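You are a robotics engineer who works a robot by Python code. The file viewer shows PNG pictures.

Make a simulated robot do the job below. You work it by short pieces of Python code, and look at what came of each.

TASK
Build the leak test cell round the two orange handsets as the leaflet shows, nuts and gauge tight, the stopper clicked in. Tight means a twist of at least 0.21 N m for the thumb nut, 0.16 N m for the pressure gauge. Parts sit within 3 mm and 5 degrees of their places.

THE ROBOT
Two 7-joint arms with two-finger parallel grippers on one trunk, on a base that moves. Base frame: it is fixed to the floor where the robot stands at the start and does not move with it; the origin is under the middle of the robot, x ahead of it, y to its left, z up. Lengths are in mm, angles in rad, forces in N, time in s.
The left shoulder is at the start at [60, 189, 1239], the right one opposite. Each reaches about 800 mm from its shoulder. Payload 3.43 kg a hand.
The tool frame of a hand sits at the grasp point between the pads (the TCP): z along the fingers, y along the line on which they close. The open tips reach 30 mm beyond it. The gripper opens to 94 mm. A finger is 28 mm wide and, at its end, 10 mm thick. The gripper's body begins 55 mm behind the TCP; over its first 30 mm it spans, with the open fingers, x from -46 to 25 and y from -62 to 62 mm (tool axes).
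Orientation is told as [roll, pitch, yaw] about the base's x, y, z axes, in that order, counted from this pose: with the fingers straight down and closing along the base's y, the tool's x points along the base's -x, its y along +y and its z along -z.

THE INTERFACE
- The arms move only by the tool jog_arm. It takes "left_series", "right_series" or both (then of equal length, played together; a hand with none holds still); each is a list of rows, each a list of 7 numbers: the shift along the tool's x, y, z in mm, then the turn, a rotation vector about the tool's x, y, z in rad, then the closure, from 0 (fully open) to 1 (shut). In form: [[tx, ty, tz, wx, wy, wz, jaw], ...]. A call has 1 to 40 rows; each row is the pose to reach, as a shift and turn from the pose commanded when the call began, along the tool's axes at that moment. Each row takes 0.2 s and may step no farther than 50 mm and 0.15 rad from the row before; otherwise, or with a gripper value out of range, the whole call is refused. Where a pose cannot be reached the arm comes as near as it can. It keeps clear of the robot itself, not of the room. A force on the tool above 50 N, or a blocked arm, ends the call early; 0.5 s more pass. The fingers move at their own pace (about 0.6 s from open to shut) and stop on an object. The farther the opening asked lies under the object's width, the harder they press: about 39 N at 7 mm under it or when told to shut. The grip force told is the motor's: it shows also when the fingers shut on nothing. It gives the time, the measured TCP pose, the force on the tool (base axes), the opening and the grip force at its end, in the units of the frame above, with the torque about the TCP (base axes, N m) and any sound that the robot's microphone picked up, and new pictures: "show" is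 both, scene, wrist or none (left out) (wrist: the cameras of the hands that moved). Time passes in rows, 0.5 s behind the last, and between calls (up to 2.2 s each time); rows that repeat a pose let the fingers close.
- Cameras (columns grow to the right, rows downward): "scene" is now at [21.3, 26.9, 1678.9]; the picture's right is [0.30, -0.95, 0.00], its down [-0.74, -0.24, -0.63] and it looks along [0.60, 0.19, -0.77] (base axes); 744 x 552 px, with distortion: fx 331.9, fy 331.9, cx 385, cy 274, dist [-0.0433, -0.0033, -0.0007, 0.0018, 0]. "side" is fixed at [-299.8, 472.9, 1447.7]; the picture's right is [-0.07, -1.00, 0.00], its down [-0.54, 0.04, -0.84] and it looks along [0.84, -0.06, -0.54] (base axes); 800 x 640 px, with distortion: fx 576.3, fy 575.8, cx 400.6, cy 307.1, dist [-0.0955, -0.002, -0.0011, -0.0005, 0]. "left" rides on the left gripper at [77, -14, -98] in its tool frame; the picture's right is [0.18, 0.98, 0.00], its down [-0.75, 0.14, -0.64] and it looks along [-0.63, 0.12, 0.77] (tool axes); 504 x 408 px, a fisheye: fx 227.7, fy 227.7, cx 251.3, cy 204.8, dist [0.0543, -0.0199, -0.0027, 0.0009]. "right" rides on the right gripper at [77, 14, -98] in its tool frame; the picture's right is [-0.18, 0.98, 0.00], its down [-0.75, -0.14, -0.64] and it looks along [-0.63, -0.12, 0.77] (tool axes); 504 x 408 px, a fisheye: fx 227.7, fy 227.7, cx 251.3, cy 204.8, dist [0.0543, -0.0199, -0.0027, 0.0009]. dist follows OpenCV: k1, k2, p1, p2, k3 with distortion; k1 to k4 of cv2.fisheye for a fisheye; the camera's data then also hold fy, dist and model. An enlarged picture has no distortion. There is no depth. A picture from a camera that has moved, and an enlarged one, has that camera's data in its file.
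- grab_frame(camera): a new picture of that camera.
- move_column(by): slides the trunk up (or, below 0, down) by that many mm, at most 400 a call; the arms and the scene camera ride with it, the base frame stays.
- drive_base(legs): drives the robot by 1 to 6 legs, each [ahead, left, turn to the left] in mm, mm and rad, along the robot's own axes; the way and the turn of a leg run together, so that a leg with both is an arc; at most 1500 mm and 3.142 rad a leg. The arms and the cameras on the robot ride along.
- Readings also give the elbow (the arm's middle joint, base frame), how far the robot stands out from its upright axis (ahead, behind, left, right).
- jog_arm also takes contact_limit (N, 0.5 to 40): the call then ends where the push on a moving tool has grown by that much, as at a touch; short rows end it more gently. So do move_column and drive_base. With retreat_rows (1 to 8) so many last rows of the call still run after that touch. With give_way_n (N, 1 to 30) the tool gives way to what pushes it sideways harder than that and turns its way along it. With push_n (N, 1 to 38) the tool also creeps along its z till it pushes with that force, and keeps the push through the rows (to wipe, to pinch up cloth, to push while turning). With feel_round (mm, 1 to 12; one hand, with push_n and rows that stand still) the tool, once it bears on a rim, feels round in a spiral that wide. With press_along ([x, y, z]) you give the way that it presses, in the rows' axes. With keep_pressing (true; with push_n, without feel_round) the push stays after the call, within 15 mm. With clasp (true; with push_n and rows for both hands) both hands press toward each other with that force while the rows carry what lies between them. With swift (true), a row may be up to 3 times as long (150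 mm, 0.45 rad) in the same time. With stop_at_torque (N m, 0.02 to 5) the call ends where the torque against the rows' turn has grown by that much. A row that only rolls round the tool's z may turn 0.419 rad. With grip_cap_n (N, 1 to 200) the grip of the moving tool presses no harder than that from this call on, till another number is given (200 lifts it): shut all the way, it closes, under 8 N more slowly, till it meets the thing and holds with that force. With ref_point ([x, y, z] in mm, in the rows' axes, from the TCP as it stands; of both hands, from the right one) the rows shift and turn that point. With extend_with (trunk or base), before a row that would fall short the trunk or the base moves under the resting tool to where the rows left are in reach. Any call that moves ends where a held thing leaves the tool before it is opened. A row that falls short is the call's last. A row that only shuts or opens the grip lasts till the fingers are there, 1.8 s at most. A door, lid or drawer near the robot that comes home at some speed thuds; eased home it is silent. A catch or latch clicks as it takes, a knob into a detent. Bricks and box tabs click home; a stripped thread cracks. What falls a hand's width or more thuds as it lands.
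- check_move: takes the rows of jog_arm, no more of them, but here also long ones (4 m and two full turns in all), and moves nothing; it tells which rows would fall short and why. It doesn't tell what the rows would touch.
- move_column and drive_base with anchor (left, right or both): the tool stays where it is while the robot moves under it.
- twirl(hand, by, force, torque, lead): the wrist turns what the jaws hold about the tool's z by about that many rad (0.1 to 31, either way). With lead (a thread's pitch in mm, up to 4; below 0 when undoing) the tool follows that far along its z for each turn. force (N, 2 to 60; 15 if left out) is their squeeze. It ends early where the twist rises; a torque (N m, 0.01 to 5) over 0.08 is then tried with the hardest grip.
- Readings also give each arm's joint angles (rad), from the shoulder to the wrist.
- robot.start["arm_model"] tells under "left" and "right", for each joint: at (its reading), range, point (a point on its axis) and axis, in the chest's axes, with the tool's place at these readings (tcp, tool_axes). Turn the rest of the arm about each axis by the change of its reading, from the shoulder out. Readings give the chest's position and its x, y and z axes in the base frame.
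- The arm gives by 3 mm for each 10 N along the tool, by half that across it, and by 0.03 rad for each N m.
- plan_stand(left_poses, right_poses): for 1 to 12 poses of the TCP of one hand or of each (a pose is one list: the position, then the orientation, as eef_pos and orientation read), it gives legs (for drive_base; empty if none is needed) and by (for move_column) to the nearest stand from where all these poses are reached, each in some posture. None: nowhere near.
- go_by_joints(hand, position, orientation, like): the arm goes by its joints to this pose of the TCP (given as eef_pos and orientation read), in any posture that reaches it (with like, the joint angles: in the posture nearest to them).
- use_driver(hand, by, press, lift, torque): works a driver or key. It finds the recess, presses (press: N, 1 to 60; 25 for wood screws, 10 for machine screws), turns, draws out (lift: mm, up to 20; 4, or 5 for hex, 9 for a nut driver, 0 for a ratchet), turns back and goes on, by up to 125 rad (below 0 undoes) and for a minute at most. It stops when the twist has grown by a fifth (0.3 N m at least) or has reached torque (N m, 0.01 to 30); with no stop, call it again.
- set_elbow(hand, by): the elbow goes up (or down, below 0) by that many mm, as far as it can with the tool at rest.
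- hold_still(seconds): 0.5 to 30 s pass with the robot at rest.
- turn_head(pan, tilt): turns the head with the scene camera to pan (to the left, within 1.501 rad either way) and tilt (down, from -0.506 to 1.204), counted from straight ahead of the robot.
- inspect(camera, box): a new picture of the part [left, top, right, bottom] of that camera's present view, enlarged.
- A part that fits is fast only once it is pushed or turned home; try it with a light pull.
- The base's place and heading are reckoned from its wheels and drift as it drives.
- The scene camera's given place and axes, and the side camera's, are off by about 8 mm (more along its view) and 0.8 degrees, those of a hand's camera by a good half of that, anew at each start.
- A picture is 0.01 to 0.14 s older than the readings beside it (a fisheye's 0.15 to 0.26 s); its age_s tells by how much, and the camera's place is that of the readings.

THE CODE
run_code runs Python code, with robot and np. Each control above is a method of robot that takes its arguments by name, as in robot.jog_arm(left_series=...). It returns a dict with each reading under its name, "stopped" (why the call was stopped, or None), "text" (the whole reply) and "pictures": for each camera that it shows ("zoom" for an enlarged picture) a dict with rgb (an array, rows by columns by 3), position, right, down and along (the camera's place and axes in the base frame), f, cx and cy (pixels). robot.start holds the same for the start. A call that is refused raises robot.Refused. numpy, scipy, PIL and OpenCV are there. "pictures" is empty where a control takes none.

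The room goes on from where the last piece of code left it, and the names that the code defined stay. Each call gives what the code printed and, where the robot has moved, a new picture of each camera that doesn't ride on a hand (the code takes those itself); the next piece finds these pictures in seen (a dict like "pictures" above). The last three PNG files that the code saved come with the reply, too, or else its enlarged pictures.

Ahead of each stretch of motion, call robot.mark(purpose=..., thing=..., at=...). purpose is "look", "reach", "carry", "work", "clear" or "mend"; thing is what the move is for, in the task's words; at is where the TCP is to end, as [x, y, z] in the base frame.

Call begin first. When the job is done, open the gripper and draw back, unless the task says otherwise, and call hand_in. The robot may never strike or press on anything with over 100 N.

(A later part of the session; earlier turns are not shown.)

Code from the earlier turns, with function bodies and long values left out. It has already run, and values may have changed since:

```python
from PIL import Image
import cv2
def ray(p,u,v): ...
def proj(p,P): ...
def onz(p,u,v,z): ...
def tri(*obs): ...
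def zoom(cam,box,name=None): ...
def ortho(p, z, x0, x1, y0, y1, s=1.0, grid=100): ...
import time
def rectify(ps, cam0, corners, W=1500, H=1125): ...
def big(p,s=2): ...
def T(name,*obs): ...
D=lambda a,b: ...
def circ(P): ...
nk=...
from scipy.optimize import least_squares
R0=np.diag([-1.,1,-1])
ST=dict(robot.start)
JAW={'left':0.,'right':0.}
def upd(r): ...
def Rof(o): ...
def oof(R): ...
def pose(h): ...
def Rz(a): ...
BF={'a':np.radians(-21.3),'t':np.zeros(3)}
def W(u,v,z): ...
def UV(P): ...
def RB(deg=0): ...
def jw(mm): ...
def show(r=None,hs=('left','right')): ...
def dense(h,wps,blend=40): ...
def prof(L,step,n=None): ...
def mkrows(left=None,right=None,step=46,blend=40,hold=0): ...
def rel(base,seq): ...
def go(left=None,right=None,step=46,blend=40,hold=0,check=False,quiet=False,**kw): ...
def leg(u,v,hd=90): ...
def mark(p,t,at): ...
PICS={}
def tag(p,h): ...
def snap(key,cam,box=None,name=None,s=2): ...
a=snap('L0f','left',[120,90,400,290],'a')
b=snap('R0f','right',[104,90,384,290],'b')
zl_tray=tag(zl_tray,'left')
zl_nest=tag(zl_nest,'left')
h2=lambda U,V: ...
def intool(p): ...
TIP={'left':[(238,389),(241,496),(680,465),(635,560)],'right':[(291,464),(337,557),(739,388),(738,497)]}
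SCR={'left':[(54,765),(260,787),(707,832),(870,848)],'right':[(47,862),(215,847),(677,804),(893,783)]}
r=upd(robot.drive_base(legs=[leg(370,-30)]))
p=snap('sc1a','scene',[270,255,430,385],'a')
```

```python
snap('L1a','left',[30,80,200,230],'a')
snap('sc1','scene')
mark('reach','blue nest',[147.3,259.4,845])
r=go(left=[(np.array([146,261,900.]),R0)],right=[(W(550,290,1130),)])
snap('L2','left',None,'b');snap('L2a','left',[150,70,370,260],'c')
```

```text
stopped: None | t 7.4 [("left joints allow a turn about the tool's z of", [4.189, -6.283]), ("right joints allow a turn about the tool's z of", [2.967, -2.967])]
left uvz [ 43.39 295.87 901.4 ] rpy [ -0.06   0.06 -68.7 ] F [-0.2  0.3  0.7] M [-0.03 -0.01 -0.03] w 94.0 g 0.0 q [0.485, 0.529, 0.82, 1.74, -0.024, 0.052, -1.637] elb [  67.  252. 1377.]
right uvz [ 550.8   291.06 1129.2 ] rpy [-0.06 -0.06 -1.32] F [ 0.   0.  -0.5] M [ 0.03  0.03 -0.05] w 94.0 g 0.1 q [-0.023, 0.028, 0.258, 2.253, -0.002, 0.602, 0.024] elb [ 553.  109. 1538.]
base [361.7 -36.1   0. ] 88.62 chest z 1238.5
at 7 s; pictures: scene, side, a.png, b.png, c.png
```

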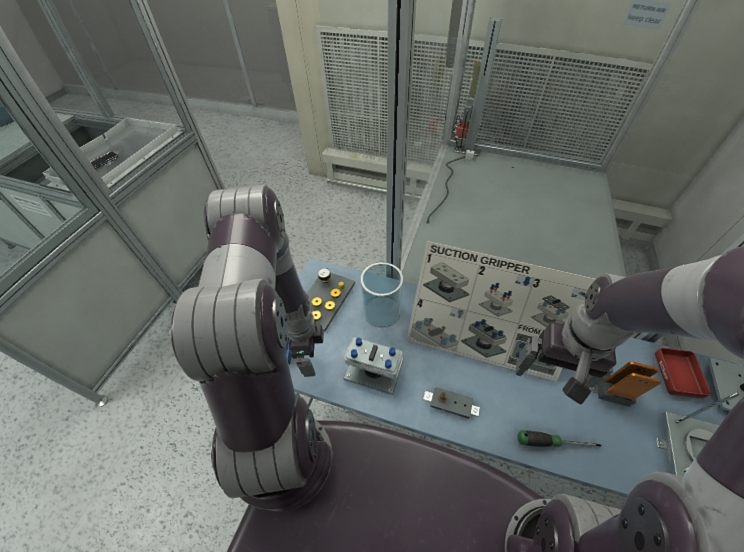

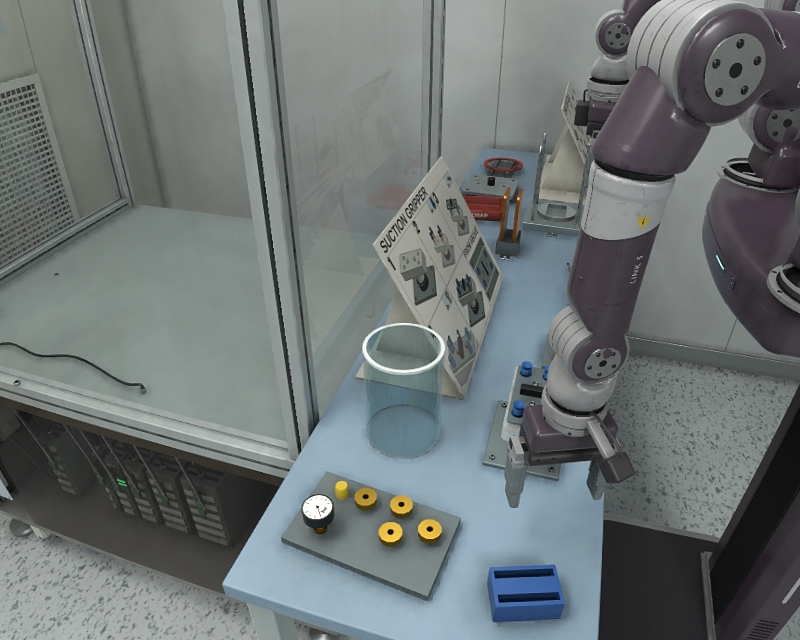

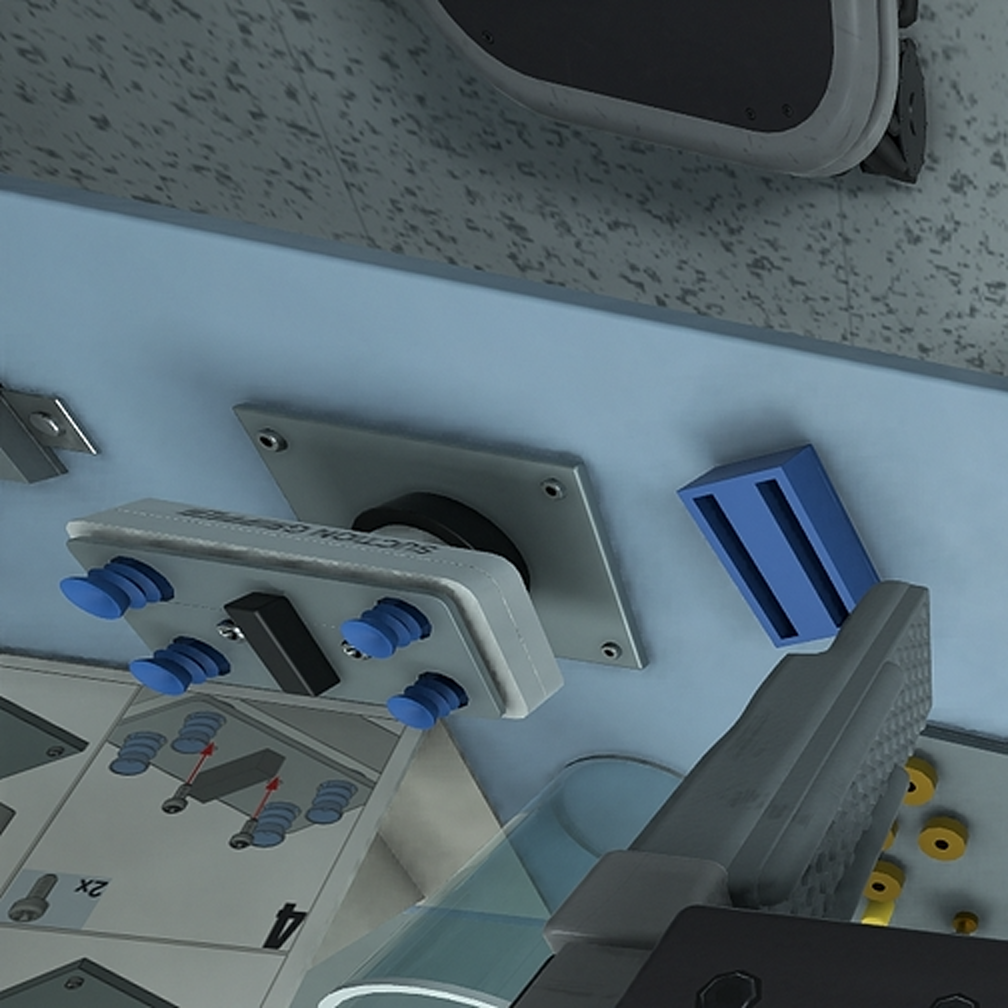

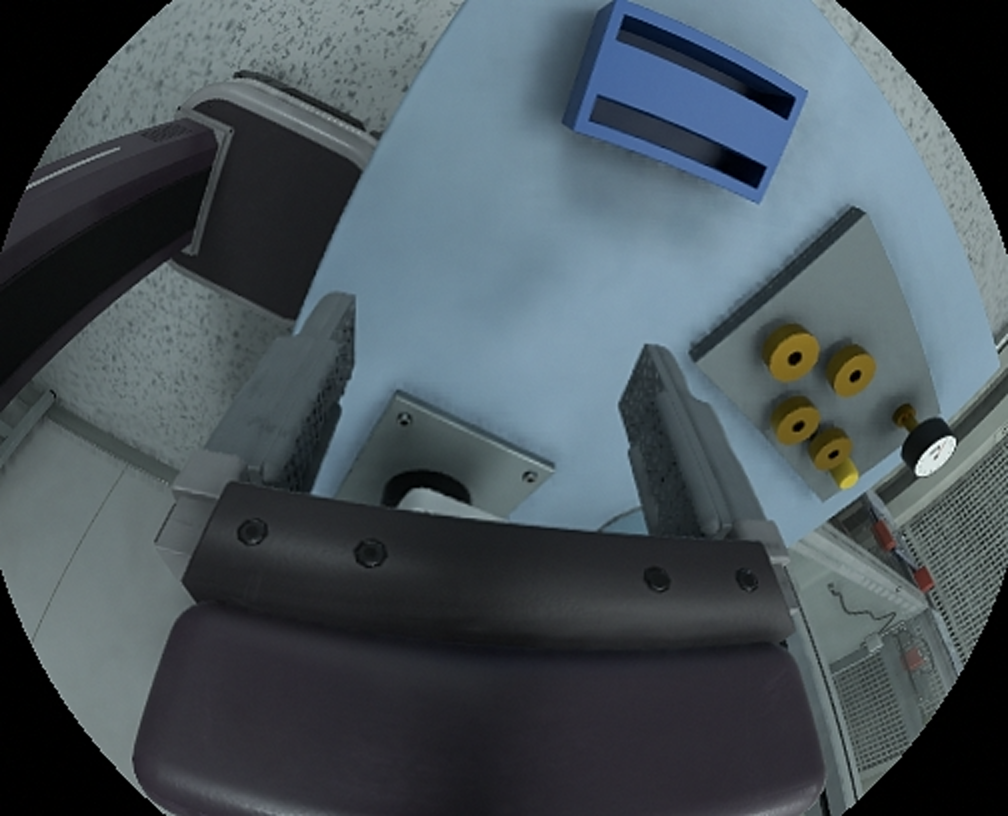

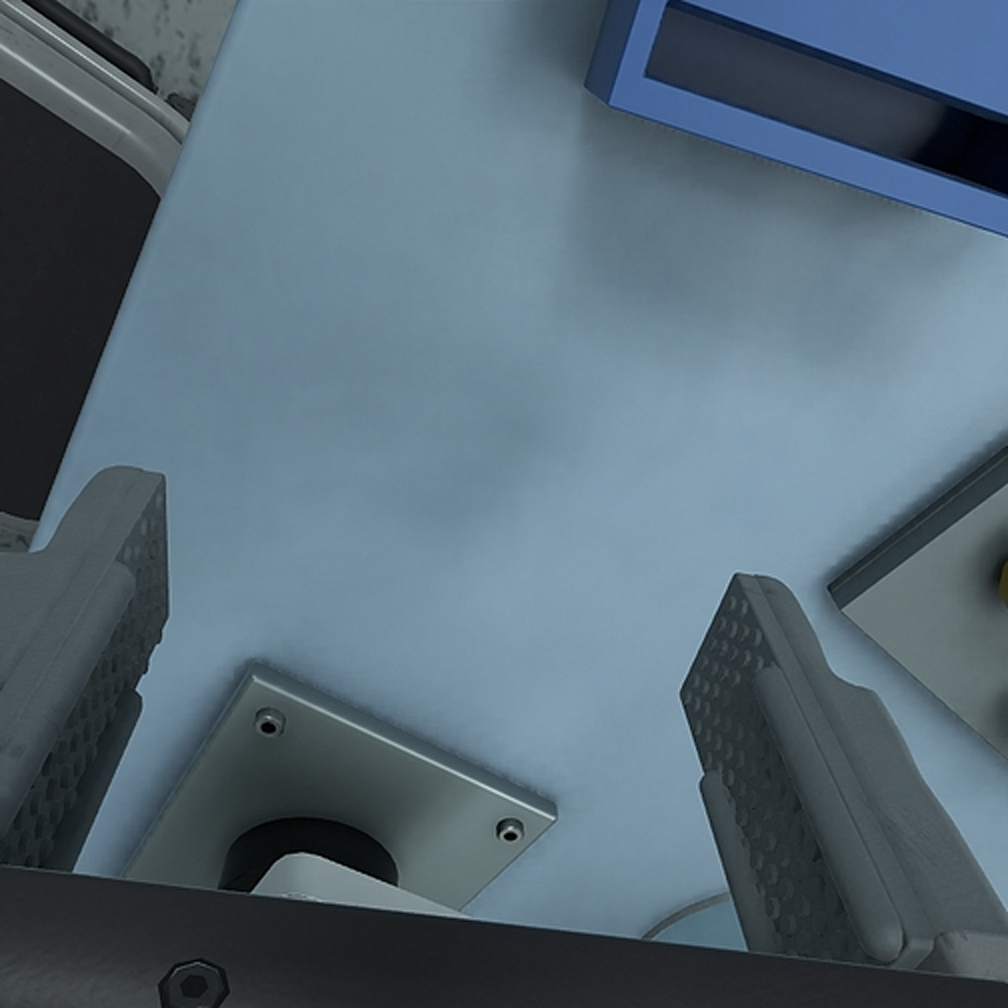

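```python
print(r['text'][-600:])
snap('L2n','left',[275,0,410,110],'a');snap('L2t','left',[340,130,485,255],'b');snap('sd2n','side',[470,550,582,640],'c')
```

```text
que: [0.04, 0.02, -0.05]
right_grip_width: 94.0
right_grasp_force: 0.1
right_joint angles: [-0.023, 0.028, 0.258, 2.253, -0.002, 0.602, 0.024]
right_elbow: [554.6, -99.7, 1538.0]
left joints allow a turn about the tool's z of: [4.189, -6.283]
right joints allow a turn about the tool's z of: [2.967, -2.967]
trunk travel left (down, up): [-811.0, 179.0]
robot x, y, heading: [323.9, -165.0, 1.175]
stands out: [381.0, 264.0, 418.0, 255.0]
chest position: [325.7, -158.1, 1238.5]
chest axes: [[0.3845, 0.9231, -0.001], [-0.9231, 0.3845, -0.0005], [-0.0001, 0.0011, 1.0]]
head pan, tilt: [0.309, 0.883]
at 7 s; pictures: a.png, b.png, c.png
```

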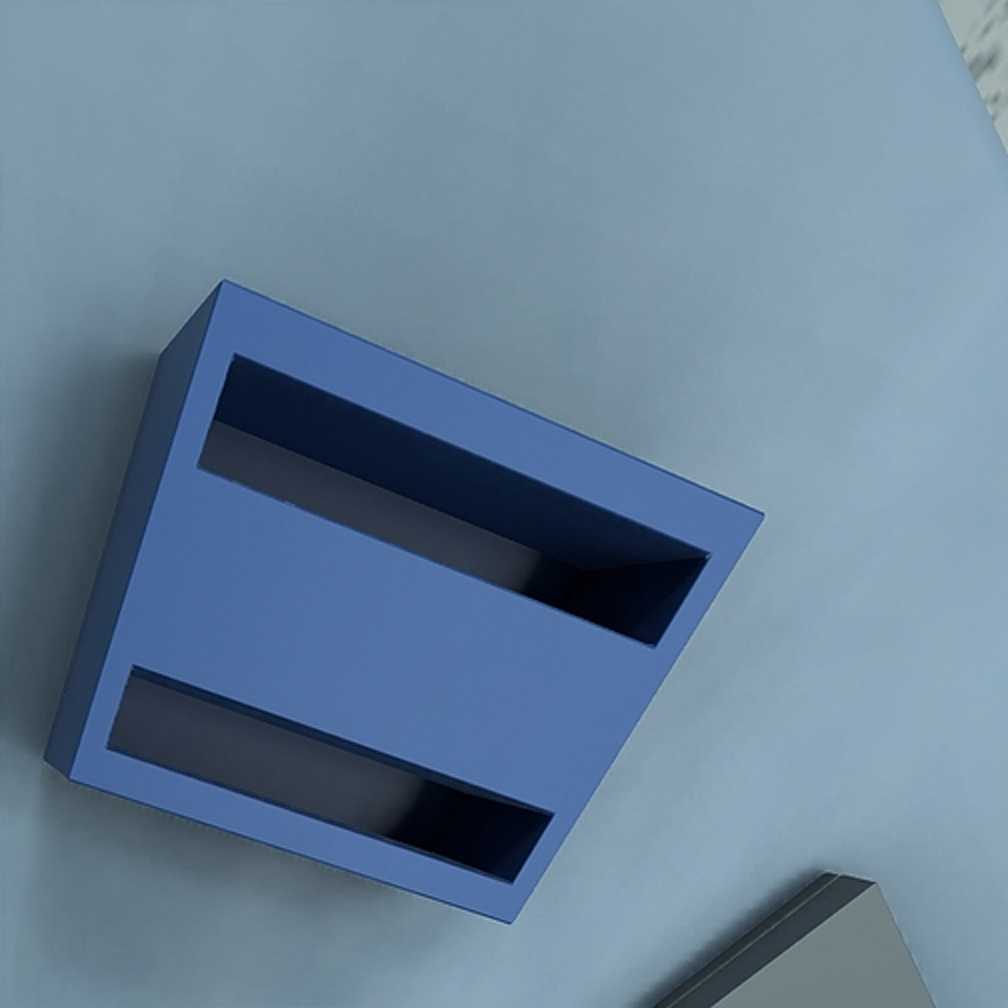

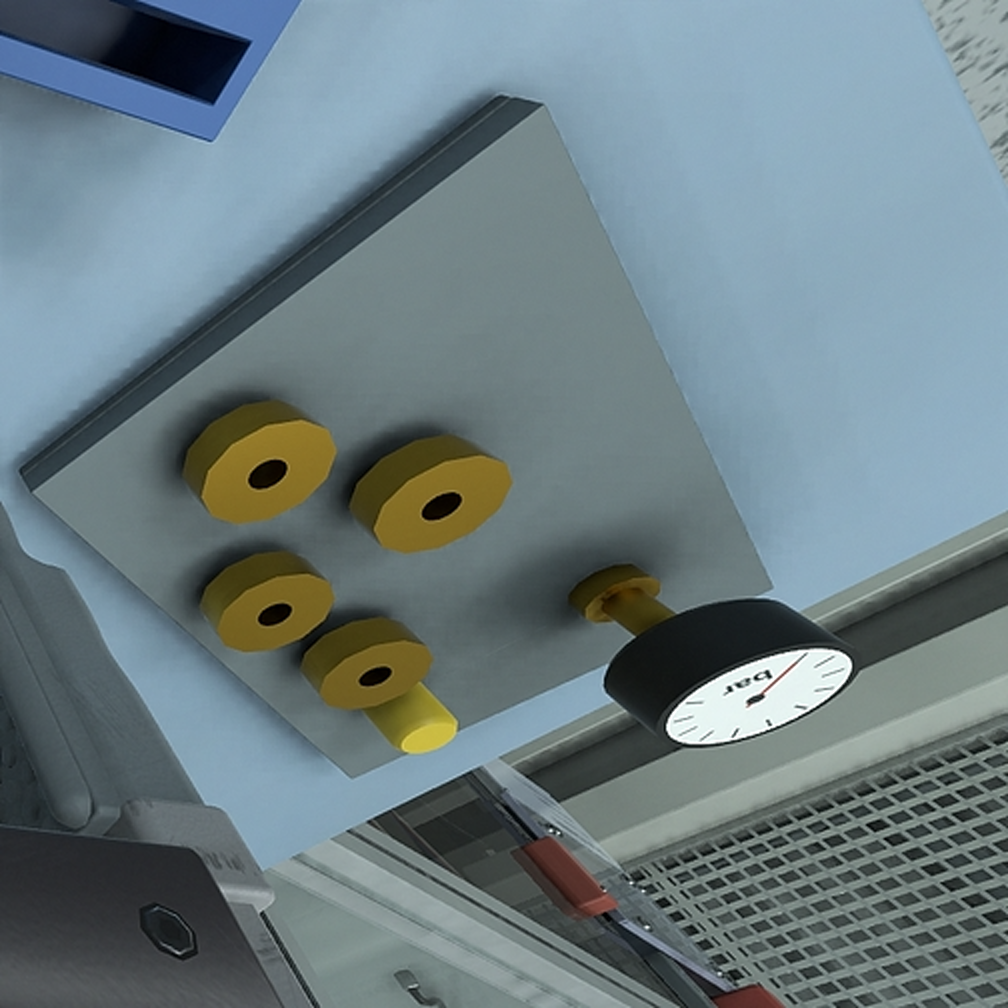

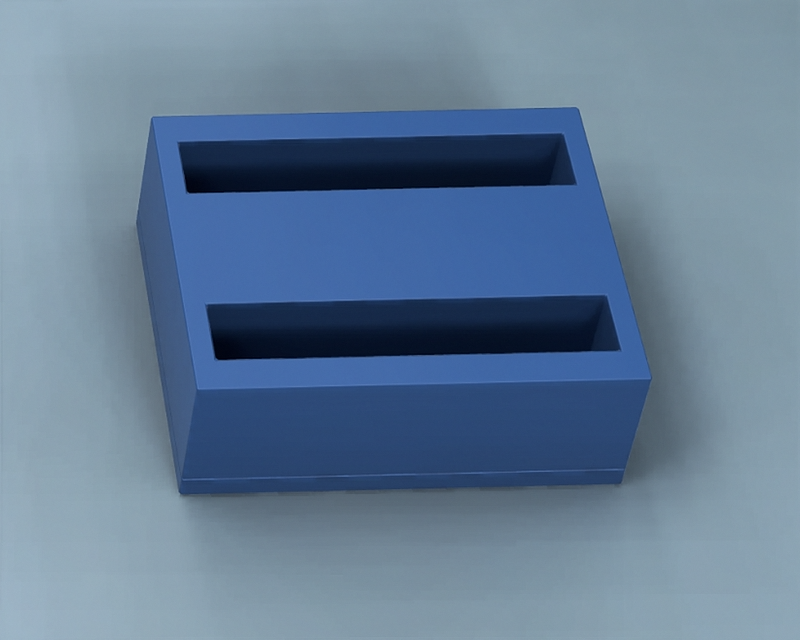

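```python
def t0(p,c):
    p=dict(p);p['cam']=c;p['base']=list(robot.start['robot x, y, heading']);return p
for k,c in dict(zd_nest='side',zd_tray='side',zd_base='side',zd_gas='side',zd_hs='side',zd_mid='side',zd_tube='side',zs_base='scene',zs_gas='scene',zs_hs='scene',zs_mid='scene').items(): PICS[k]=t0(globals()[k],c)
PICS['zl_nest']=zl_nest;PICS['zl_tray']=zl_tray
STAND={k:(0 if abs(p['base'][2])<0.1 else 1) for k,p in PICS.items()}
CUR=[1]
_snap=snap
def snap(key,*a,**k):
    STAND[key]=CUR[0];return _snap(key,*a,**k)
OBS={}
def ob(key,two=None,**pts):
    if two is None: two=PICS[key]['cam'] in('left','right')
    for n,q in pts.items(): OBS[(key,n)]=h2(*q) if two else q
ob('zl_nest',False,n0a=(260,226),n0b=(405,262),n0c=(428,373),n0d=(309,347),n0bB=(436,280),n0cB=(456,378))
ob('zd_nest',n0a=(631,342),n0b=(244,376),n0c=(181,164),n0d=(546,134),n0bB=(226,479),n0cB=(164,266),n0aB=(604,445))
ob('L1a',n0d=(679,493),n0a=(780,465),n0c=(779,647),n0aB=(810,445),n0dB=(715,467),nut2=(941,844),nut4=(878,887),s1=(551,490),s2=(609,652))
ob('sc1a',n0b=(178,385),n0c=(255,379),n0d=(251,491),n0a=(170,498),n0aB=(179,518),n0dB=(257,511),nut1=(231.5,254),nut2=(234.5,197),nut3=(290,213),nut4=(314,160),gauge=(265,76),ta=(123,259),td=(268,319),tc=(397,112),s1=(368,509))
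ob('L2n',n1a=(223,279),n1b=(765,513),n1c=(513,924),n1d=(70,779),n1aB=(160,353),ta=(875,882))
ob('sd2n',n1a=(651,379),n1b=(197,390),n1c=(152,117),n1d=(578,107),n1aB=(623,484))
ob('zl_tray',False,nut1=(114,174),nut2=(215,199),nut3=(176,292),nut4=(254,344),gauge=(381,298),stop=(300,389),td=(38,220),tc=(318,458),tb=(456,293))
ob('zd_tray',nut1=(629,297),nut2=(466,310),nut3=(511,192),nut4=(363,160),gauge=(164,205),stop=(264,113),td=(758,250),tc=(204,54),tb=(9,339),ta=(622,592))
ob('L0f',nut3=(328,72),nut4=(437,145),gauge=(614,81),stop=(502,210),tc=(526,304),tb=(719,73),s2=(21,227))
ob('L2t',nut1=(267,474),nut2=(442,506),nut3=(275,614),nut4=(375,677),gauge=(755,699),stop=(427,738),ta=(543,104),td=(32,491),tc=(353,778),tb=(773,587))
ob('L2a',s1=(268,727),s2=(510,833))
ob('zs_base',pk0=(275,277),pk1=(381,170),pk2=(504,225),pk3=(401,335),tab=(249,437))
ob('zd_base',pk0=(294,350),pk1=(320,241),pk2=(508,262),pk3=(491,373),tab=(361,534))
ob('zs_mid',rFL=(403,139),rBL=(487,63),rFR=(567,207),rBR=(646,126))
ob('zd_mid',rFL=(447,103),rBL=(467,45),rFR=(669,121),rBR=(676,60))
ob('zs_gas',lh0=(88,353),lh1=(230,238),lh2=(455,334),lv=(199,311),lg=(347,377))
ob('zd_gas',lh0=(128,446),lh1=(207,314),lh2=(578,355),lv=(233,386),lg=(483,414))
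SAMEZ=[['n0a','n0b','n0c','n0d','n1a','n1b','n1c','n1d'],['n0aB','n0bB','n0cB','n0dB','n1aB'],['nut1','nut2','nut3','nut4'],['ta','tb','tc','td'],['s1','s2'],['pk0','pk1','pk2','pk3'],['rFL','rBL','rFR','rBR'],['lh0','lh1','lh2','lv','lg']]
EXTRA=[lambda X:[(X['pk0'][2]-X['n0aB'][2]-32.5)/1.0]]
CAL={c:np.zeros(6) for c in('left','right','scene','side')};ODO={0:np.zeros(3)};PT={}
def camR(p):
    M=np.stack([p['right'],p['down'],p['along']],1);U,_,Vt=np.linalg.svd(M);return U@Vt
def rv(w): return cv2.Rodrigues(np.array(w,float))[0]
def cal(p,c=None,od=None,nz=None):
    c=CAL[p['cam']] if c is None else c
    if '_R' not in p: p['_R']=camR(p)
    R=p['_R'];t=p['position']+R@c[:3];R=R@rv(c[3:])
    if nz is not None: t=t+nz[:3];R=R@rv(nz[3:])
    if od is not None and p['cam']!='side':
        b=np.array([*p['base'][:2],0]);Q=rv([0,0,od[2]]);t=b+Q@(t-b)+np.array([od[0],od[1],0]);R=Q@R
    q=dict(p);q['position']=t;q['right'],q['down'],q['along']=R.T;q.pop('_R');return q
def BA(verbose=True):
    keys=sorted({k for k,n in OBS});names=sorted({n for k,n in OBS})
    for k in keys: ODO.setdefault(STAND[k],ODO[max(ODO)].copy())
    for n in names:
        if n not in PT: PT[n]=tri(*[(cal(PICS[k],od=ODO[STAND[k]]),*OBS[(k,m)]) for k,m in OBS if m==n])[0]
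    grp={k:(PICS[k]['cam'],)+tuple(np.round(PICS[k]['position'],1)) for k in keys};gs=sorted({g for g in grp.values() if g[0]!='side'})
    cams=list(CAL);sts=[s for s in ODO if s];by={k:[n for kk,n in OBS if kk==k] for k in keys};oq={k:np.array([OBS[(k,n)] for n in by[k]]) for k in keys}
    x0=np.r_[np.concatenate([CAL[c] for c in cams]),np.concatenate([ODO[s] for s in sts]),np.concatenate([PT[n] for n in names]),np.zeros(6*len(gs)),13.5,47.5,30,24,40,22,-64]
    def un(x):
        i=0;C={c:x[6*j:6*j+6] for j,c in enumerate(cams)};i=24
        O={0:np.zeros(3),**{s:x[i+3*j:i+3*j+3] for j,s in enumerate(sts)}};i+=3*len(sts)
        X={n:x[i+3*j:i+3*j+3] for j,n in enumerate(names)};i+=3*len(names)
        N={g:x[i+6*j:i+6*j+6] for j,g in enumerate(gs)};return C,O,X,N,x[-7:]
    FT={h:intool(PICS[k]) for h,k in(('left','L0f'),('right','R0f'))}
    for h in FT: FT[h].pop('_R',None);FT[h]['position']=MOUNT[h]
    def res(x,rep=False):
        C,O,X,N,F=un(x);out=[]
        for k in keys:
            p=PICS[k];e=proj(cal(p,C[p['cam']],O[STAND[k]],N.get(grp[k])),[X[n] for n in by[k]])-oq[k]
            out.append(e.ravel()/(0.5 if p['cam'] in FT else 0.9))
            if rep: print(k,round(float(np.sqrt((e**2).mean())),2),[(n,v.round(1)) for n,v in zip(by[k],e) if np.abs(v).max()>1.8])
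        a,b,z,sx,y1,y2,sz=F
        for h in FT:
            e=proj(cal(FT[h],C[h]),[[a,-b,z],[-a,-b,z],[a,b,z],[-a,b,z],[sx,-y1,sz],[sx,-y2,sz],[sx,y2,sz],[sx,y1,sz]])-np.array([h2(*q) for q in TIP[h]+SCR[h]]);out.append(e.ravel()/0.7)
            if rep: print(h,'fingers',e.ravel().round(1))
        out.append([(b-47.5)/1,(z-30)/0.7])
        for c in cams: s=(3.5,.006) if c in FT else (7,.011);out+=[C[c][:3]/s[0],C[c][3:]/s[1]]
        for s in sts: out.append(O[s]/[40,40,.05])
        for g in gs: out.append(N[g]/[.25,.25,.25,.001,.001,.001])
        for G in SAMEZ:
            zz=np.array([X[n][2] for n in G if n in X]);out.append((zz-zz.mean())/0.1)
        for f in EXTRA: out.append(f(X))
        return np.concatenate(out)
    s=least_squares(res,x0,x_scale='jac',loss='soft_l1',f_scale=2,max_nfev=25)
    C,O,X,N,F=un(s.x);sd_=un(np.sqrt(np.diag(np.linalg.pinv(s.jac.T@s.jac,rcond=1e-15))))
    CAL.update(C);ODO.update(O);PT.update(X)
    if verbose:
        res(s.x,True);print('F',F)
        for c in cams: print(c,C[c][:3].round(2),np.degrees(C[c][3:]).round(2),'+-',sd_[0][c][:3].round(2),np.degrees(sd_[0][c][3:]).round(2))
        print(O)
for k,p in PICS.items():
    if p['cam'] in('left','right') and k[-1].isdigit(): print(k,intool(p)['position'],intool(p)['along'])
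MOUNT={'left':np.array([77.1,-14.3,-98.]),'right':np.array([77.1,14.3,-98.])}
t=time.time();BA();print(time.time()-t)
for n in PT: print(n,PT[n].round(1),UV(PT[n]).round(1))
```

```text
L0 [ 77.312 -14.22  -97.609] [-0.632  0.117  0.766]
R0 [ 77.112  14.925 -98.361] [-0.632 -0.117  0.766]
L1 [ 76.218 -14.684 -97.933] [-0.631  0.118  0.766]
R1 [ 76.61   14.74  -98.091] [-0.628 -0.117  0.769]
L2 [ 76.698 -14.198 -97.509] [-0.631  0.118  0.767]
L0f 0.38 []
L1a 1.15 [('n0d', array([-3. , -0.3])), ('n0c', array([-2.2,  0.4]))]
L2a 0.42 []
L2n 0.6 []
L2t 0.46 []
sc1a 0.96 [('n0aB', array([3.5, 1.1]))]
sd2n 2.1 [('n1a', array([-2. , -1.6])), ('n1b', array([ 1.1, -3.9])), ('n1d', array([-1.1,  1.8])), ('n1aB', array([-2.7,  2.9]))]
zd_base 0.74 []
zd_gas 0.63 []
zd_mid 1.24 [('rFL', array([ 0.1, -2. ])), ('rBL', array([-0.3, -2.3]))]
zd_nest 1.17 [('n0cB', array([1.1, 2.3])), ('n0aB', array([-1.3,  2. ]))]
zd_tray 1.39 [('nut4', array([2.3, 0.1])), ('stop', array([3.2, 0.8])), ('td', array([-0. ,  2.8])), ('tb', array([ 0.7, -2. ])), ('ta', array([-2.1, -0.4]))]
zl_nest 1.15 [('n0b', array([-2.2, -0.6]))]
zl_tray 0.36 []
zs_base 0.62 []
zs_gas 0.6 []
zs_mid 0.56 []
left fingers [ 0.9  0.4  1.1  0.4  0.7 -0.4  2.1 -2.  -0.   0.2 -0.  -0.5 -0.2 -0.7  0.3 -0.5]
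right fingers [-1.4 -0.7 -1.2 -0.3 -0.6 -0.  -0.5  0.3  0.6 -0.1  0.4 -0.2  0.5  0.2  0.3  0.8]
F [ 13.162  47.159  26.691  21.603  40.04   21.989 -64.602]
left [ 1.08 -1.12 -1.63] [ 0.04  0.04 -0.07] +- [0.33 1.25 1.83] [0.13 0.13 0.11]
right [ 5.71 -1.76  1.43] [-0.05 -0.38 -0.19] +- [0.54 1.27 1.81] [0.19 0.2  0.11]
scene [-0.39  0.71  2.25] [-0.   -0.01 -0.04] +- [3.65 3.03 3.81] [0.2  0.2  0.17]
side [-1.77 -0.81  6.24] [0.05 0.01 0.31] +- [2.23 2.24 3.38] [0.12 0.17 0.12]
{0: array([0., 0., 0.]), 1: array([-0.071, -2.687,  0.002])}
2.64654278755188
gauge [169.4 543.1 860.9] [-39.4 567.6 860.9]
lg [1297.6   46.7  832.7] [1192.   514.8  832.7]
lh0 [1280.6  158.1  832.7] [1135.7  612.5  832.7]
lh1 [1389.9  113.6  832.7] [1253.7  610.7  832.7]
lh2 [1344.7    5.8  832.6] [1250.7  493.9  832.6]
lv [1327.5  117.3  832.7] [1194.3  591.5  832.7]
n0a [120.2 227.1 839.8] [ 29.5 255.3 839.8]
n0aB [120.9 226.7 805.2] [ 30.3 255.1 805.2]
n0b [119.1 304.1 839.8] [  0.5 326.6 839.8]
n0bB [119.8 303.5 805.2] [  1.3 326.3 805.2]
n0c [168.2 304.4 839.9] [ 46.2 344.8 839.9]
n0cB [169.4 304.3 804.7] [ 47.3 345.1 804.7]
n0d [169.5 227.9 839.9] [ 75.1 273.9 839.9]
n0dB [168.5 228.  805.3] [ 74.1 273.6 805.3]
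n1a [ 29.7 270.5 839.9] [-70.6 262.8 839.9]
n1aB [ 29.7 270.1 805.3] [-70.4 262.5 805.3]
n1b [ 34.4 346.6 839.8] [-93.9 335.4 839.8]
n1c [ 83.2 344.  839.8] [-47.4 350.7 839.8]
n1d [ 78.4 267.6 840. ] [-24.1 277.8 840. ]
nut1 [147.2 406.1 832.4] [-10.4 431.8 832.4]
nut2 [147.1 455.  832.4] [-28.2 477.3 832.4]
nut3 [187.7 438.1 832.4] [ 15.8 476.4 832.4]
nut4 [204.1 483.7 832.4] [ 14.4 524.8 832.4]
pk0 [1071.6  -12.9  837.8] [1003.1  377.3  837.8]
pk1 [1145.8  -42.5  837.8] [1082.9  376.6  837.8]
pk2 [1126.9  -90.1  837.8] [1082.6  325.4  837.8]
pk3 [1052.8  -60.8  837.8] [1002.9  325.8  837.8]
rBL [1174.1  -19.1 1025.3] [1100.8  408.7 1025.3]
rBR [1129.8 -127.7 1025.3] [1099.   291.4 1025.3]
rFL [1064.4   24.4 1025.3] [ 982.9  409.4 1025.3]
rFR [1021.4  -84.1 1025.3] [ 982.2  292.6 1025.3]
s1 [240.6 219.7 816.7] [144.3 292.1 816.7]
s2 [272.5 298.6 816.7] [145.4 377.2 816.7]
stop [221.8 514.7 836.2] [ 19.7 560.1 836.2]
ta [ 66.8 418.1 816.4] [-89.7 413.8 816.4]
tab [1014.2  -17.4  810.3] [951.2 352.2 810.3]
tb [160.4 593.1 816.3] [-66.  610.9 816.3]
tc [265.3 537.7 816.4] [ 51.9 597.4 816.4]
td [171.6 362.2 816.4] [ 28.3 399.8 816.4]
at 7 s; pictures: none, as the robot has not moved
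```

```python
_ls=least_squares
def least_squares(f,x0,**k):
    if k.get('max_nfev')==25:
        s=_ls(f,x0,method='lm',x_scale='jac');print('cost',s.cost,len(s.fun),len(x0));return s
    return _ls(f,x0,**k)
BA()
for n in ['n1a','n1b','n1c','n1d','n1aB','nut1','ta','gauge','stop','pk0','pk2','rFL','tab','lh0']: print(n,PT[n].round(1),UV(PT[n]).round(1))
```

```text
cost 65.11358902913938 356 181
L0f 0.28 []
L1a 0.5 []
L2a 0.3 []
L2n 0.24 []
L2t 0.26 []
sc1a 0.63 []
sd2n 0.48 []
zd_base 0.4 []
zd_gas 0.26 []
zd_mid 0.58 []
zd_nest 0.57 []
zd_tray 0.66 []
zl_nest 0.64 []
zl_tray 0.41 []
zs_base 0.5 []
zs_gas 0.22 []
zs_mid 0.46 []
left fingers [-0.2  0.4 -0.1  0.7 -0.8  0.1  0.5 -1.2 -0.1  0.3  0.1 -0.3 -0.1 -0.1  0.2  0.1]
right fingers [-0.2 -0.5  0.   0.1  0.  -0.1  0.1  0.5  0.   0.4  0.1 -0.   0.2 -0.3 -0.2  0.1]
F [ 13.621  48.391  29.879  24.319  39.696  21.798 -65.262]
left [ 1.35 -2.43 -3.33] [ 0.18  0.19 -0.2 ] +- [0.29 0.5  1.18] [0.08 0.11 0.09]
right [ 5.09 -2.99 -0.34] [ 0.09 -0.26 -0.1 ] +- [0.46 0.56 1.16] [0.15 0.17 0.1 ]
scene [0.21 4.24 5.08] [-0.24 -0.26 -0.14] +- [2.97 2.56 2.4 ] [0.15 0.18 0.14]
side [-1.31 -0.94  6.34] [-0.28 -0.01  0.14] +- [1.86 1.32 1.75] [0.09 0.14 0.09]
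{0: array([0., 0., 0.]), 1: array([ 5.705, -3.949,  0.011])}
n1a [ 27.9 268.2 835.3] [-71.5 260.  835.3]
n1b [ 31.9 345.4 835.3] [-95.7 333.4 835.3]
n1c [ 81.5 342.9 835.3] [-48.6 349.1 835.3]
n1d [ 77.4 265.6 835.3] [-24.4 275.6 835.3]
n1aB [ 27.9 267.9 802. ] [-71.3 259.7 802. ]
nut1 [145.  405.3 828.6] [-12.2 430.3 828.6]
ta [ 64.  416.8 813.1] [-91.8 411.6 813.1]
gauge [166.3 542.9 857.7] [-42.3 566.2 857.7]
stop [219.  514.8 832.4] [ 17.  559.2 832.4]
pk0 [1059.4   -8.2  834.7] [990.1 377.2 834.7]
pk2 [1114.   -84.6  834.7] [1068.7  325.8  834.7]
rFL [1054.6   28.6 1019.9] [ 972.2  409.7 1019.9]
tab [1001.6  -12.8  808.2] [937.8 351.9 808.2]
lh0 [1263.8  162.4  829.6] [1118.5  610.4  829.6]
at 7 s; pictures: none, as the robot has not moved
```

```python
A0=np.radians(-21.3)
def setBF(od):
    b=np.array([*ST['robot x, y, heading'][:2],0]);Q=Rz(od[2])
    BF['a']=A0-od[2];BF['t']=b-Q.T@(b+np.array([od[0],od[1],0]))
wuv=lambda n: PT[n]@Rz(A0)
setBF(ODO[1])
q=cal(PICS['L2n']);c=np.array([onz(q,*OBS[('L2n',n)],835.3) for n in('n1a','n1b','n1c','n1d')])
ctr=c.mean(0);d=c[1]-c[0]+c[2]-c[3];yaw=np.arctan2(d[1],d[0])-np.pi/2
print(ctr,np.degrees(yaw),W(*np.mean([wuv(n) for n in('n1a','n1b','n1c','n1d')],0)))
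Rn=Rz(yaw)@R0
mark('reach','blue nest',[ctr[0],ctr[1],849])
r=go(left=[(np.array([ctr[0],ctr[1],880.]),Rn)])
snap('L3','left',[130,60,400,290],'a')
```

```text
[ 54.271 312.54  835.3  ] -3.719181315981941 [ 54.443 312.609 835.293]
stopped: None | t 9.2 [("left joints allow a turn about the tool's z of", [1.047, -4.887])]
left uvz [-60.54 304.32 880.2 ] rpy [ -0.06   0.   -71.65] F [-0.4 -0.1 -0.7] M [-0.    0.03  0.01] w 94.0 g 0.0 q [0.733, 0.742, 0.691, 1.489, -0.002, 0.22, -1.97] elb [   1.  232. 1340.]
base [368.5 -37.7   0. ] 89.28 chest z 1238.5
at 9 s; pictures: scene, side, a.png
```

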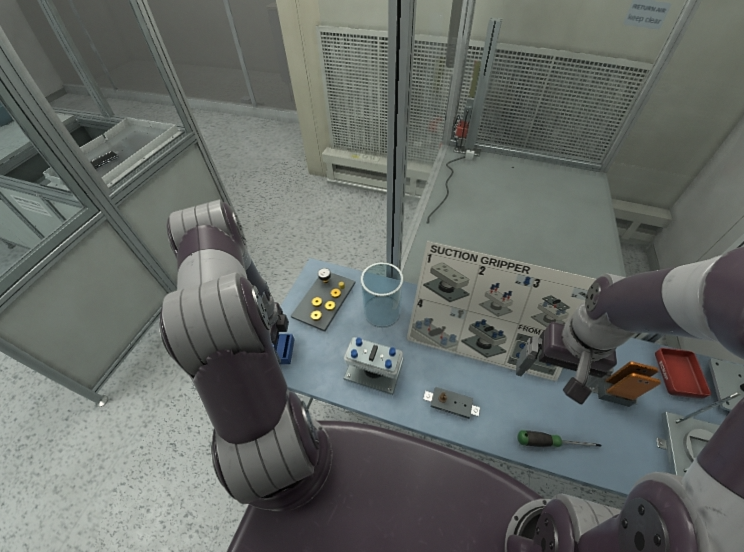

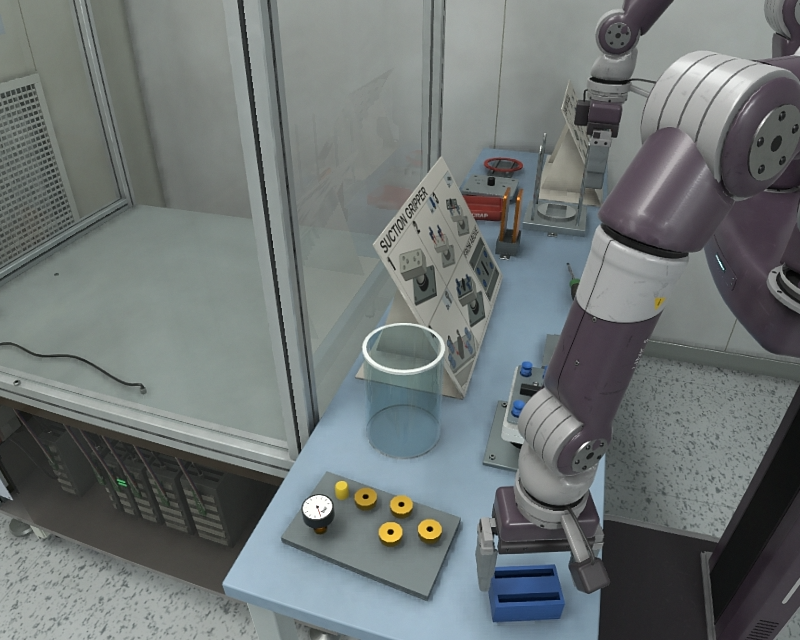

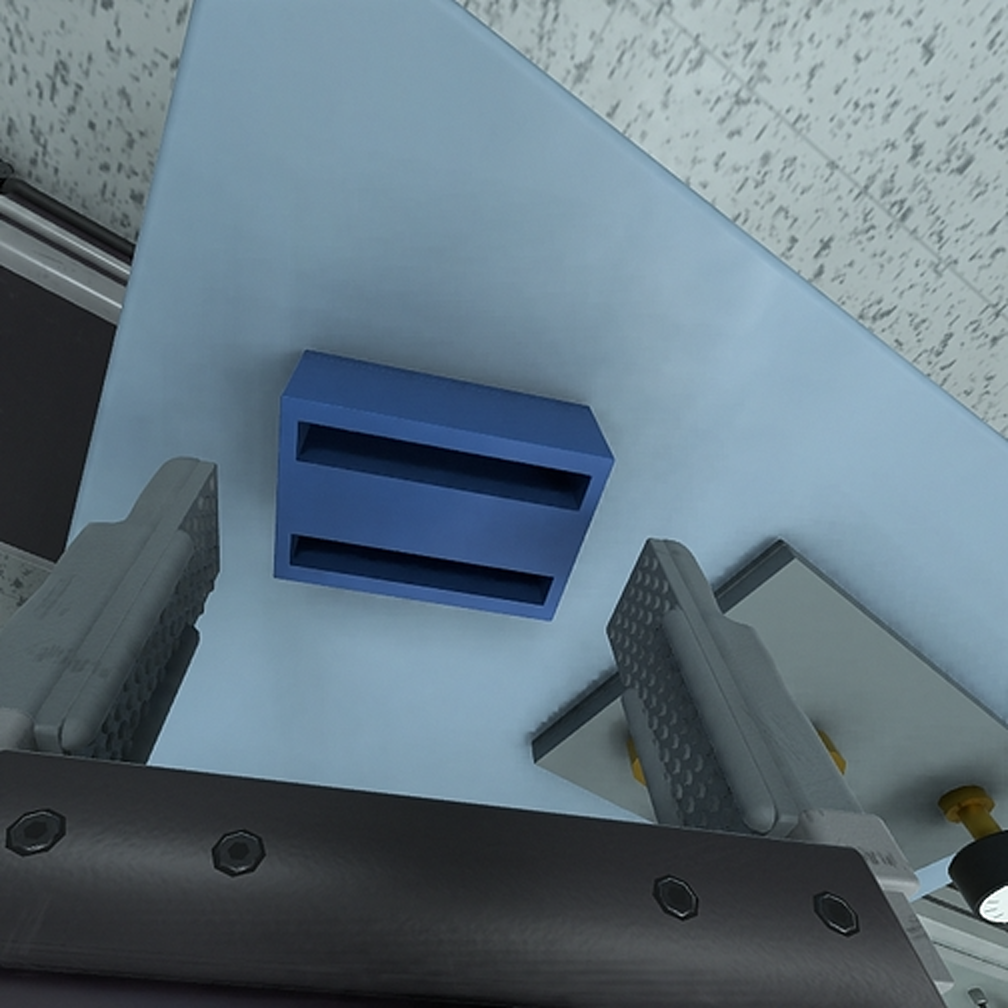

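```python
ob('L3',n1a=(281,395),n1b=(614,459),n1c=(552,620),n1d=(274,577),n1aB=(305,350),ta=(783,540),td=(534,763))
BA();setBF(ODO[1])
zt=PT['n1a'][2]
q=cal(PICS['L3']);c=np.array([onz(q,*OBS[('L3',n)],zt) for n in('n1a','n1b','n1c','n1d')])
ctr=c.mean(0);d=c[1]-c[0]+c[2]-c[3];yaw=np.arctan2(d[1],d[0])-np.pi/2
print(ctr,np.degrees(yaw),pose('left')[0],[D(c[i],c[(i+1)%4]) for i in range(4)],PT['n1aB'][2])
assert np.linalg.norm((ctr-pose('left')[0])[:2])<3
Rn=Rz(yaw)@R0
r=go(left=[(np.array([ctr[0],ctr[1],zt+14]),Rn,jw(90))],step=20)
def jaws(h,j,**kw):
    hs=[h] if isinstance(h,str) else h
    r=upd(robot.jog_arm(**{x+'_series':[[0,0,0,0,0,0,j]] for x in hs},**kw))
    for x in hs: JAW[x]=j
    show(r,hs);return r
jaws('left',1.0)
snap('L4','left',[130,60,400,290],'a')
```

```text
cost 210.09346650796073 376 187
L0f 0.27 []
L1a 0.51 []
L2a 0.33 []
L2n 0.64 []
L2t 0.44 []
L3 1.99 [('ta', array([3.5, 5.8]))]
sc1a 0.63 []
sd2n 0.54 []
zd_base 0.42 []
zd_gas 0.25 []
zd_mid 0.59 []
zd_nest 0.58 []
zd_tray 0.71 []
zl_nest 0.64 []
zl_tray 0.42 []
zs_base 0.51 []
zs_gas 0.21 []
zs_mid 0.47 []
left fingers [-0.3  0.5 -0.2  0.9 -0.9 -0.1  0.4 -1.3 -0.1  0.5  0.1 -0.2 -0.1 -0.3  0.2 -0.1]
right fingers [-0.2 -0.6  0.   0.1  0.  -0.1  0.1  0.5  0.   0.4  0.1 -0.   0.2 -0.3 -0.2  0.1]
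F [ 13.566  48.199  29.885  24.239  39.501  21.69  -64.917]
left [ 1.4  -2.46 -2.71] [ 0.2   0.18 -0.13] +- [0.25 0.49 1.03] [0.08 0.09 0.08]
right [ 5.05 -3.02  0.26] [ 0.11 -0.25 -0.1 ] +- [0.44 0.55 1.02] [0.15 0.16 0.1 ]
scene [1.81 3.47 1.91] [-0.28 -0.23 -0.16] +- [2.94 2.54 2.2 ] [0.14 0.17 0.13]
side [-1.47 -0.8   3.23] [-0.3  -0.    0.12] +- [1.75 1.31 1.6 ] [0.08 0.13 0.08]
{0: array([0., 0., 0.]), 1: array([ 4.38, -5.78,  0.01])}
[ 54.216 313.256 832.856] -3.7552080214820807 [ 53.9 312.6 880.2] [78.3, 49.7, 78.4, 50.0] 799.3736613009961
stopped: None | t 10.5 [("left joints allow a turn about the tool's z of", [1.047, -4.887])]
left uvz [-59.   303.74 845.9 ] rpy [ -0.06  -0.06 -72.06] F [-1.  -0.5  0.9] M [-0.01 -0.    0.02] w 90.6 g 0.0 q [0.731, 0.853, 0.695, 1.408, 0.007, 0.187, -1.983] elb [  -5.  242. 1309.]
base [367.8 -39.9   0. ] 89.21 chest z 1238.5
stopped: None | t 11.4 [('left_mean force', [-0.05, -0.01, 0.37]), ('right_mean force', [-0.1, 0.25, 0.13]), ("left joints allow a turn about the tool's z of", [1.047, -4.887])]
left uvz [-59.38 303.6  845.8 ] rpy [  0.17  -0.11 -71.89] F [ 0.7 -0.7  0.9] M [ 0.03  0.04 -0.01] w 77.7 g 39.1 q [0.733, 0.852, 0.696, 1.408, 0.021, 0.182, -1.998] elb [  -6.  237. 1313.]
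base [367.9 -39.9   0. ] 89.21 chest z 1238.5
at 11 s; pictures: scene, side, a.png
```

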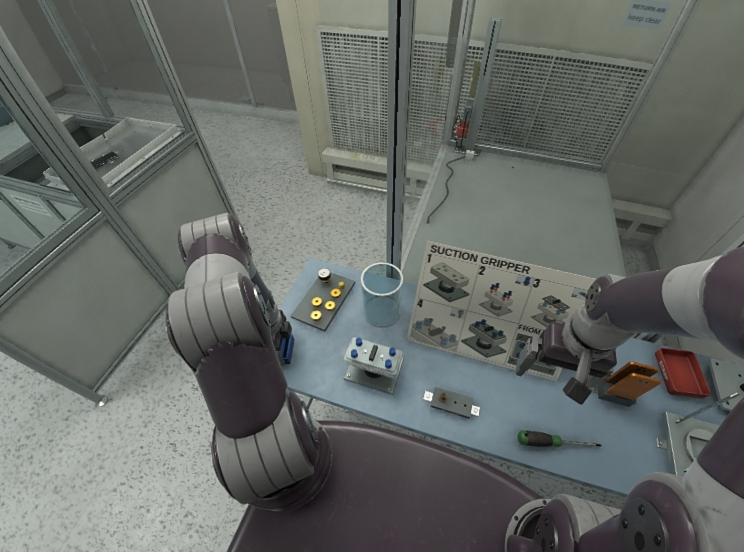

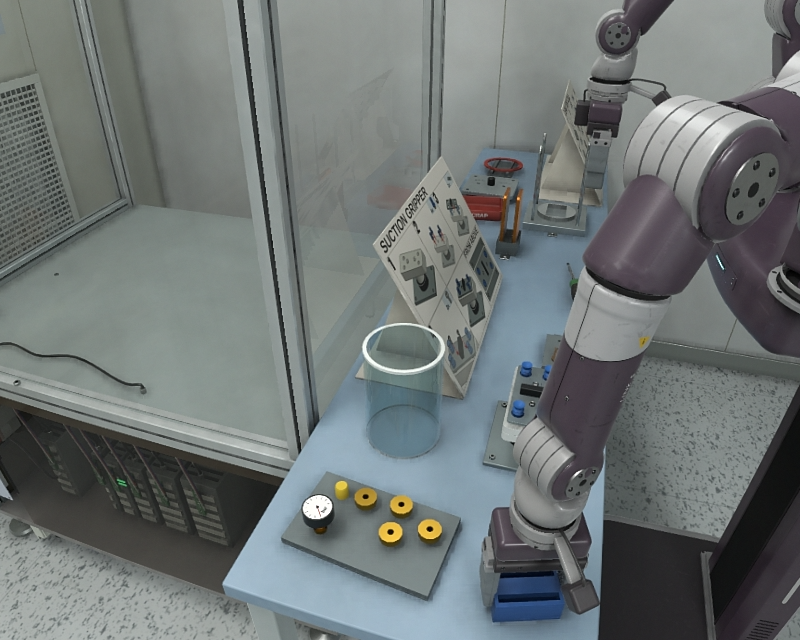

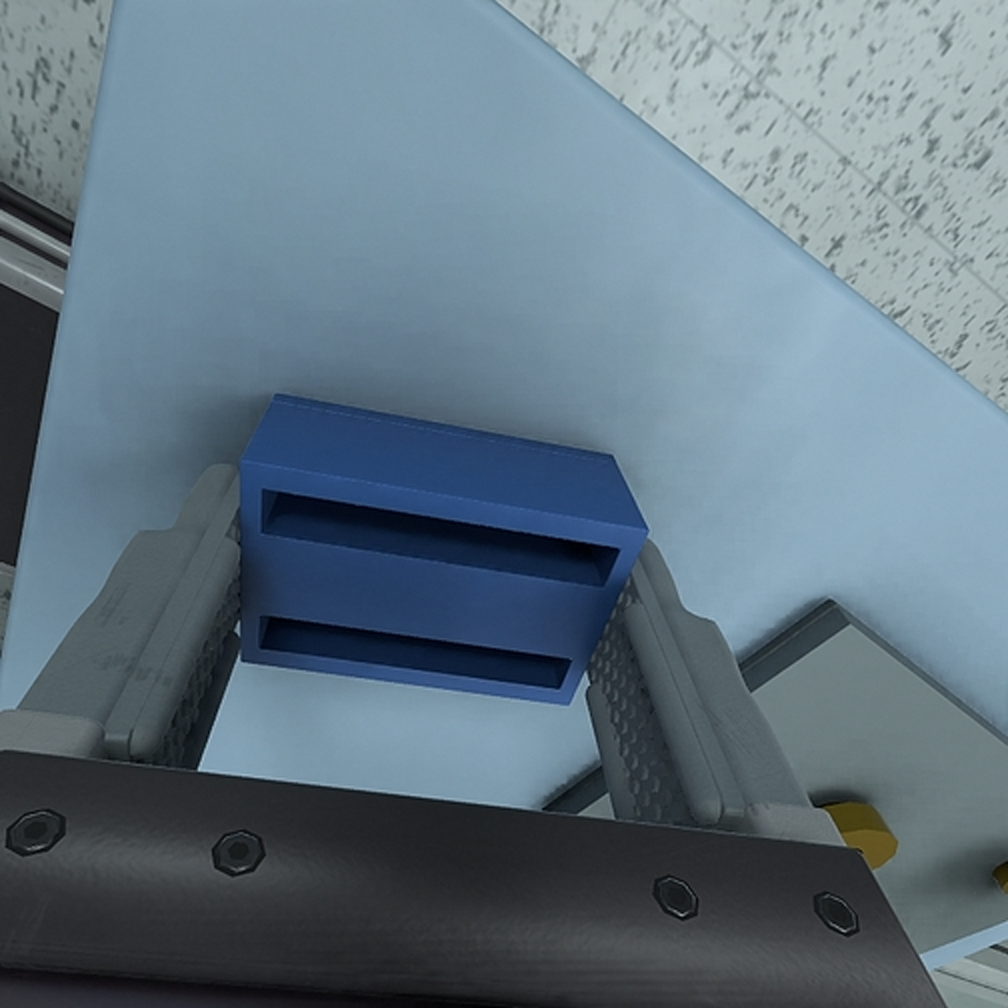

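```python
ob('L3',ta=(795,557))
BA(False);setBF(ODO[1]);print(CAL,PT['n1aB'],wuv('pk0'),wuv('pk2'))
mark('carry','blue nest',W(1031,351,866))
p,R=pose('left')
r=go(left=[(p+[0,0,90],),(W(50,280,1090),RB(0))])
snap('L5','left',[130,60,400,290],'a')
assert r['stopped'] is None and ST['left_grip_width']>70
r=upd(robot.drive_base(legs=[leg(1125,0)]));show(r);CUR[0]=2
```

```text
cost 70.17469305032492 376 187
{'left': array([ 1.431, -2.44 , -2.48 ,  0.004,  0.003, -0.004]), 'right': array([ 4.915, -3.013,  0.459,  0.002, -0.004, -0.002]), 'scene': array([ 1.371,  3.78 ,  3.133, -0.005, -0.004, -0.002]), 'side': array([-1.313, -0.951,  4.665, -0.005, -0.   ,  0.002])} [ 27.65  267.049 800.189] [994.092 376.642 832.939] [1073.004  325.105  832.92 ]
stopped: None | t 15.4 [("left joints allow a turn about the tool's z of", [2.443, -3.491])]
left uvz [  48.94  277.88 1090.  ] rpy [ 0.23  0.06 -0.32] F [ 0.  -0.5 -1.2] M [0.   0.02 0.  ] w 77.7 g 38.9 q [0.496, 0.0, 0.567, 2.046, -0.007, 0.529, -0.483] elb [ 126.  130. 1514.]
base [368.8 -38.9   0. ] 89.28 chest z 1238.5
stopped: None | t 19.7 []
left uvz [ 789.38  314.14 1089.6 ] rpy [0.11 0.   0.65] F [ 0.  -0.1 -1. ] M [-0.03  0.01  0.02] w 77.7 g 39.0 q [0.496, 0.0, 0.567, 2.046, -0.007, 0.529, -0.483] elb [ 871.  168. 1511.]
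right uvz [1295.14  332.89 1129.9 ] rpy [-0.06  0.11  0.31] F [-0.4 -1.4  0.2] M [0.03 0.   0.01] w 94.0 g 0.0 q [-0.024, 0.028, 0.258, 2.255, -0.002, 0.604, 0.024] elb [1301.  149. 1538.]
base [1116.3    9.6    0. ] 89.96 chest z 1237.2
at 20 s; pictures: scene, side, a.png
```

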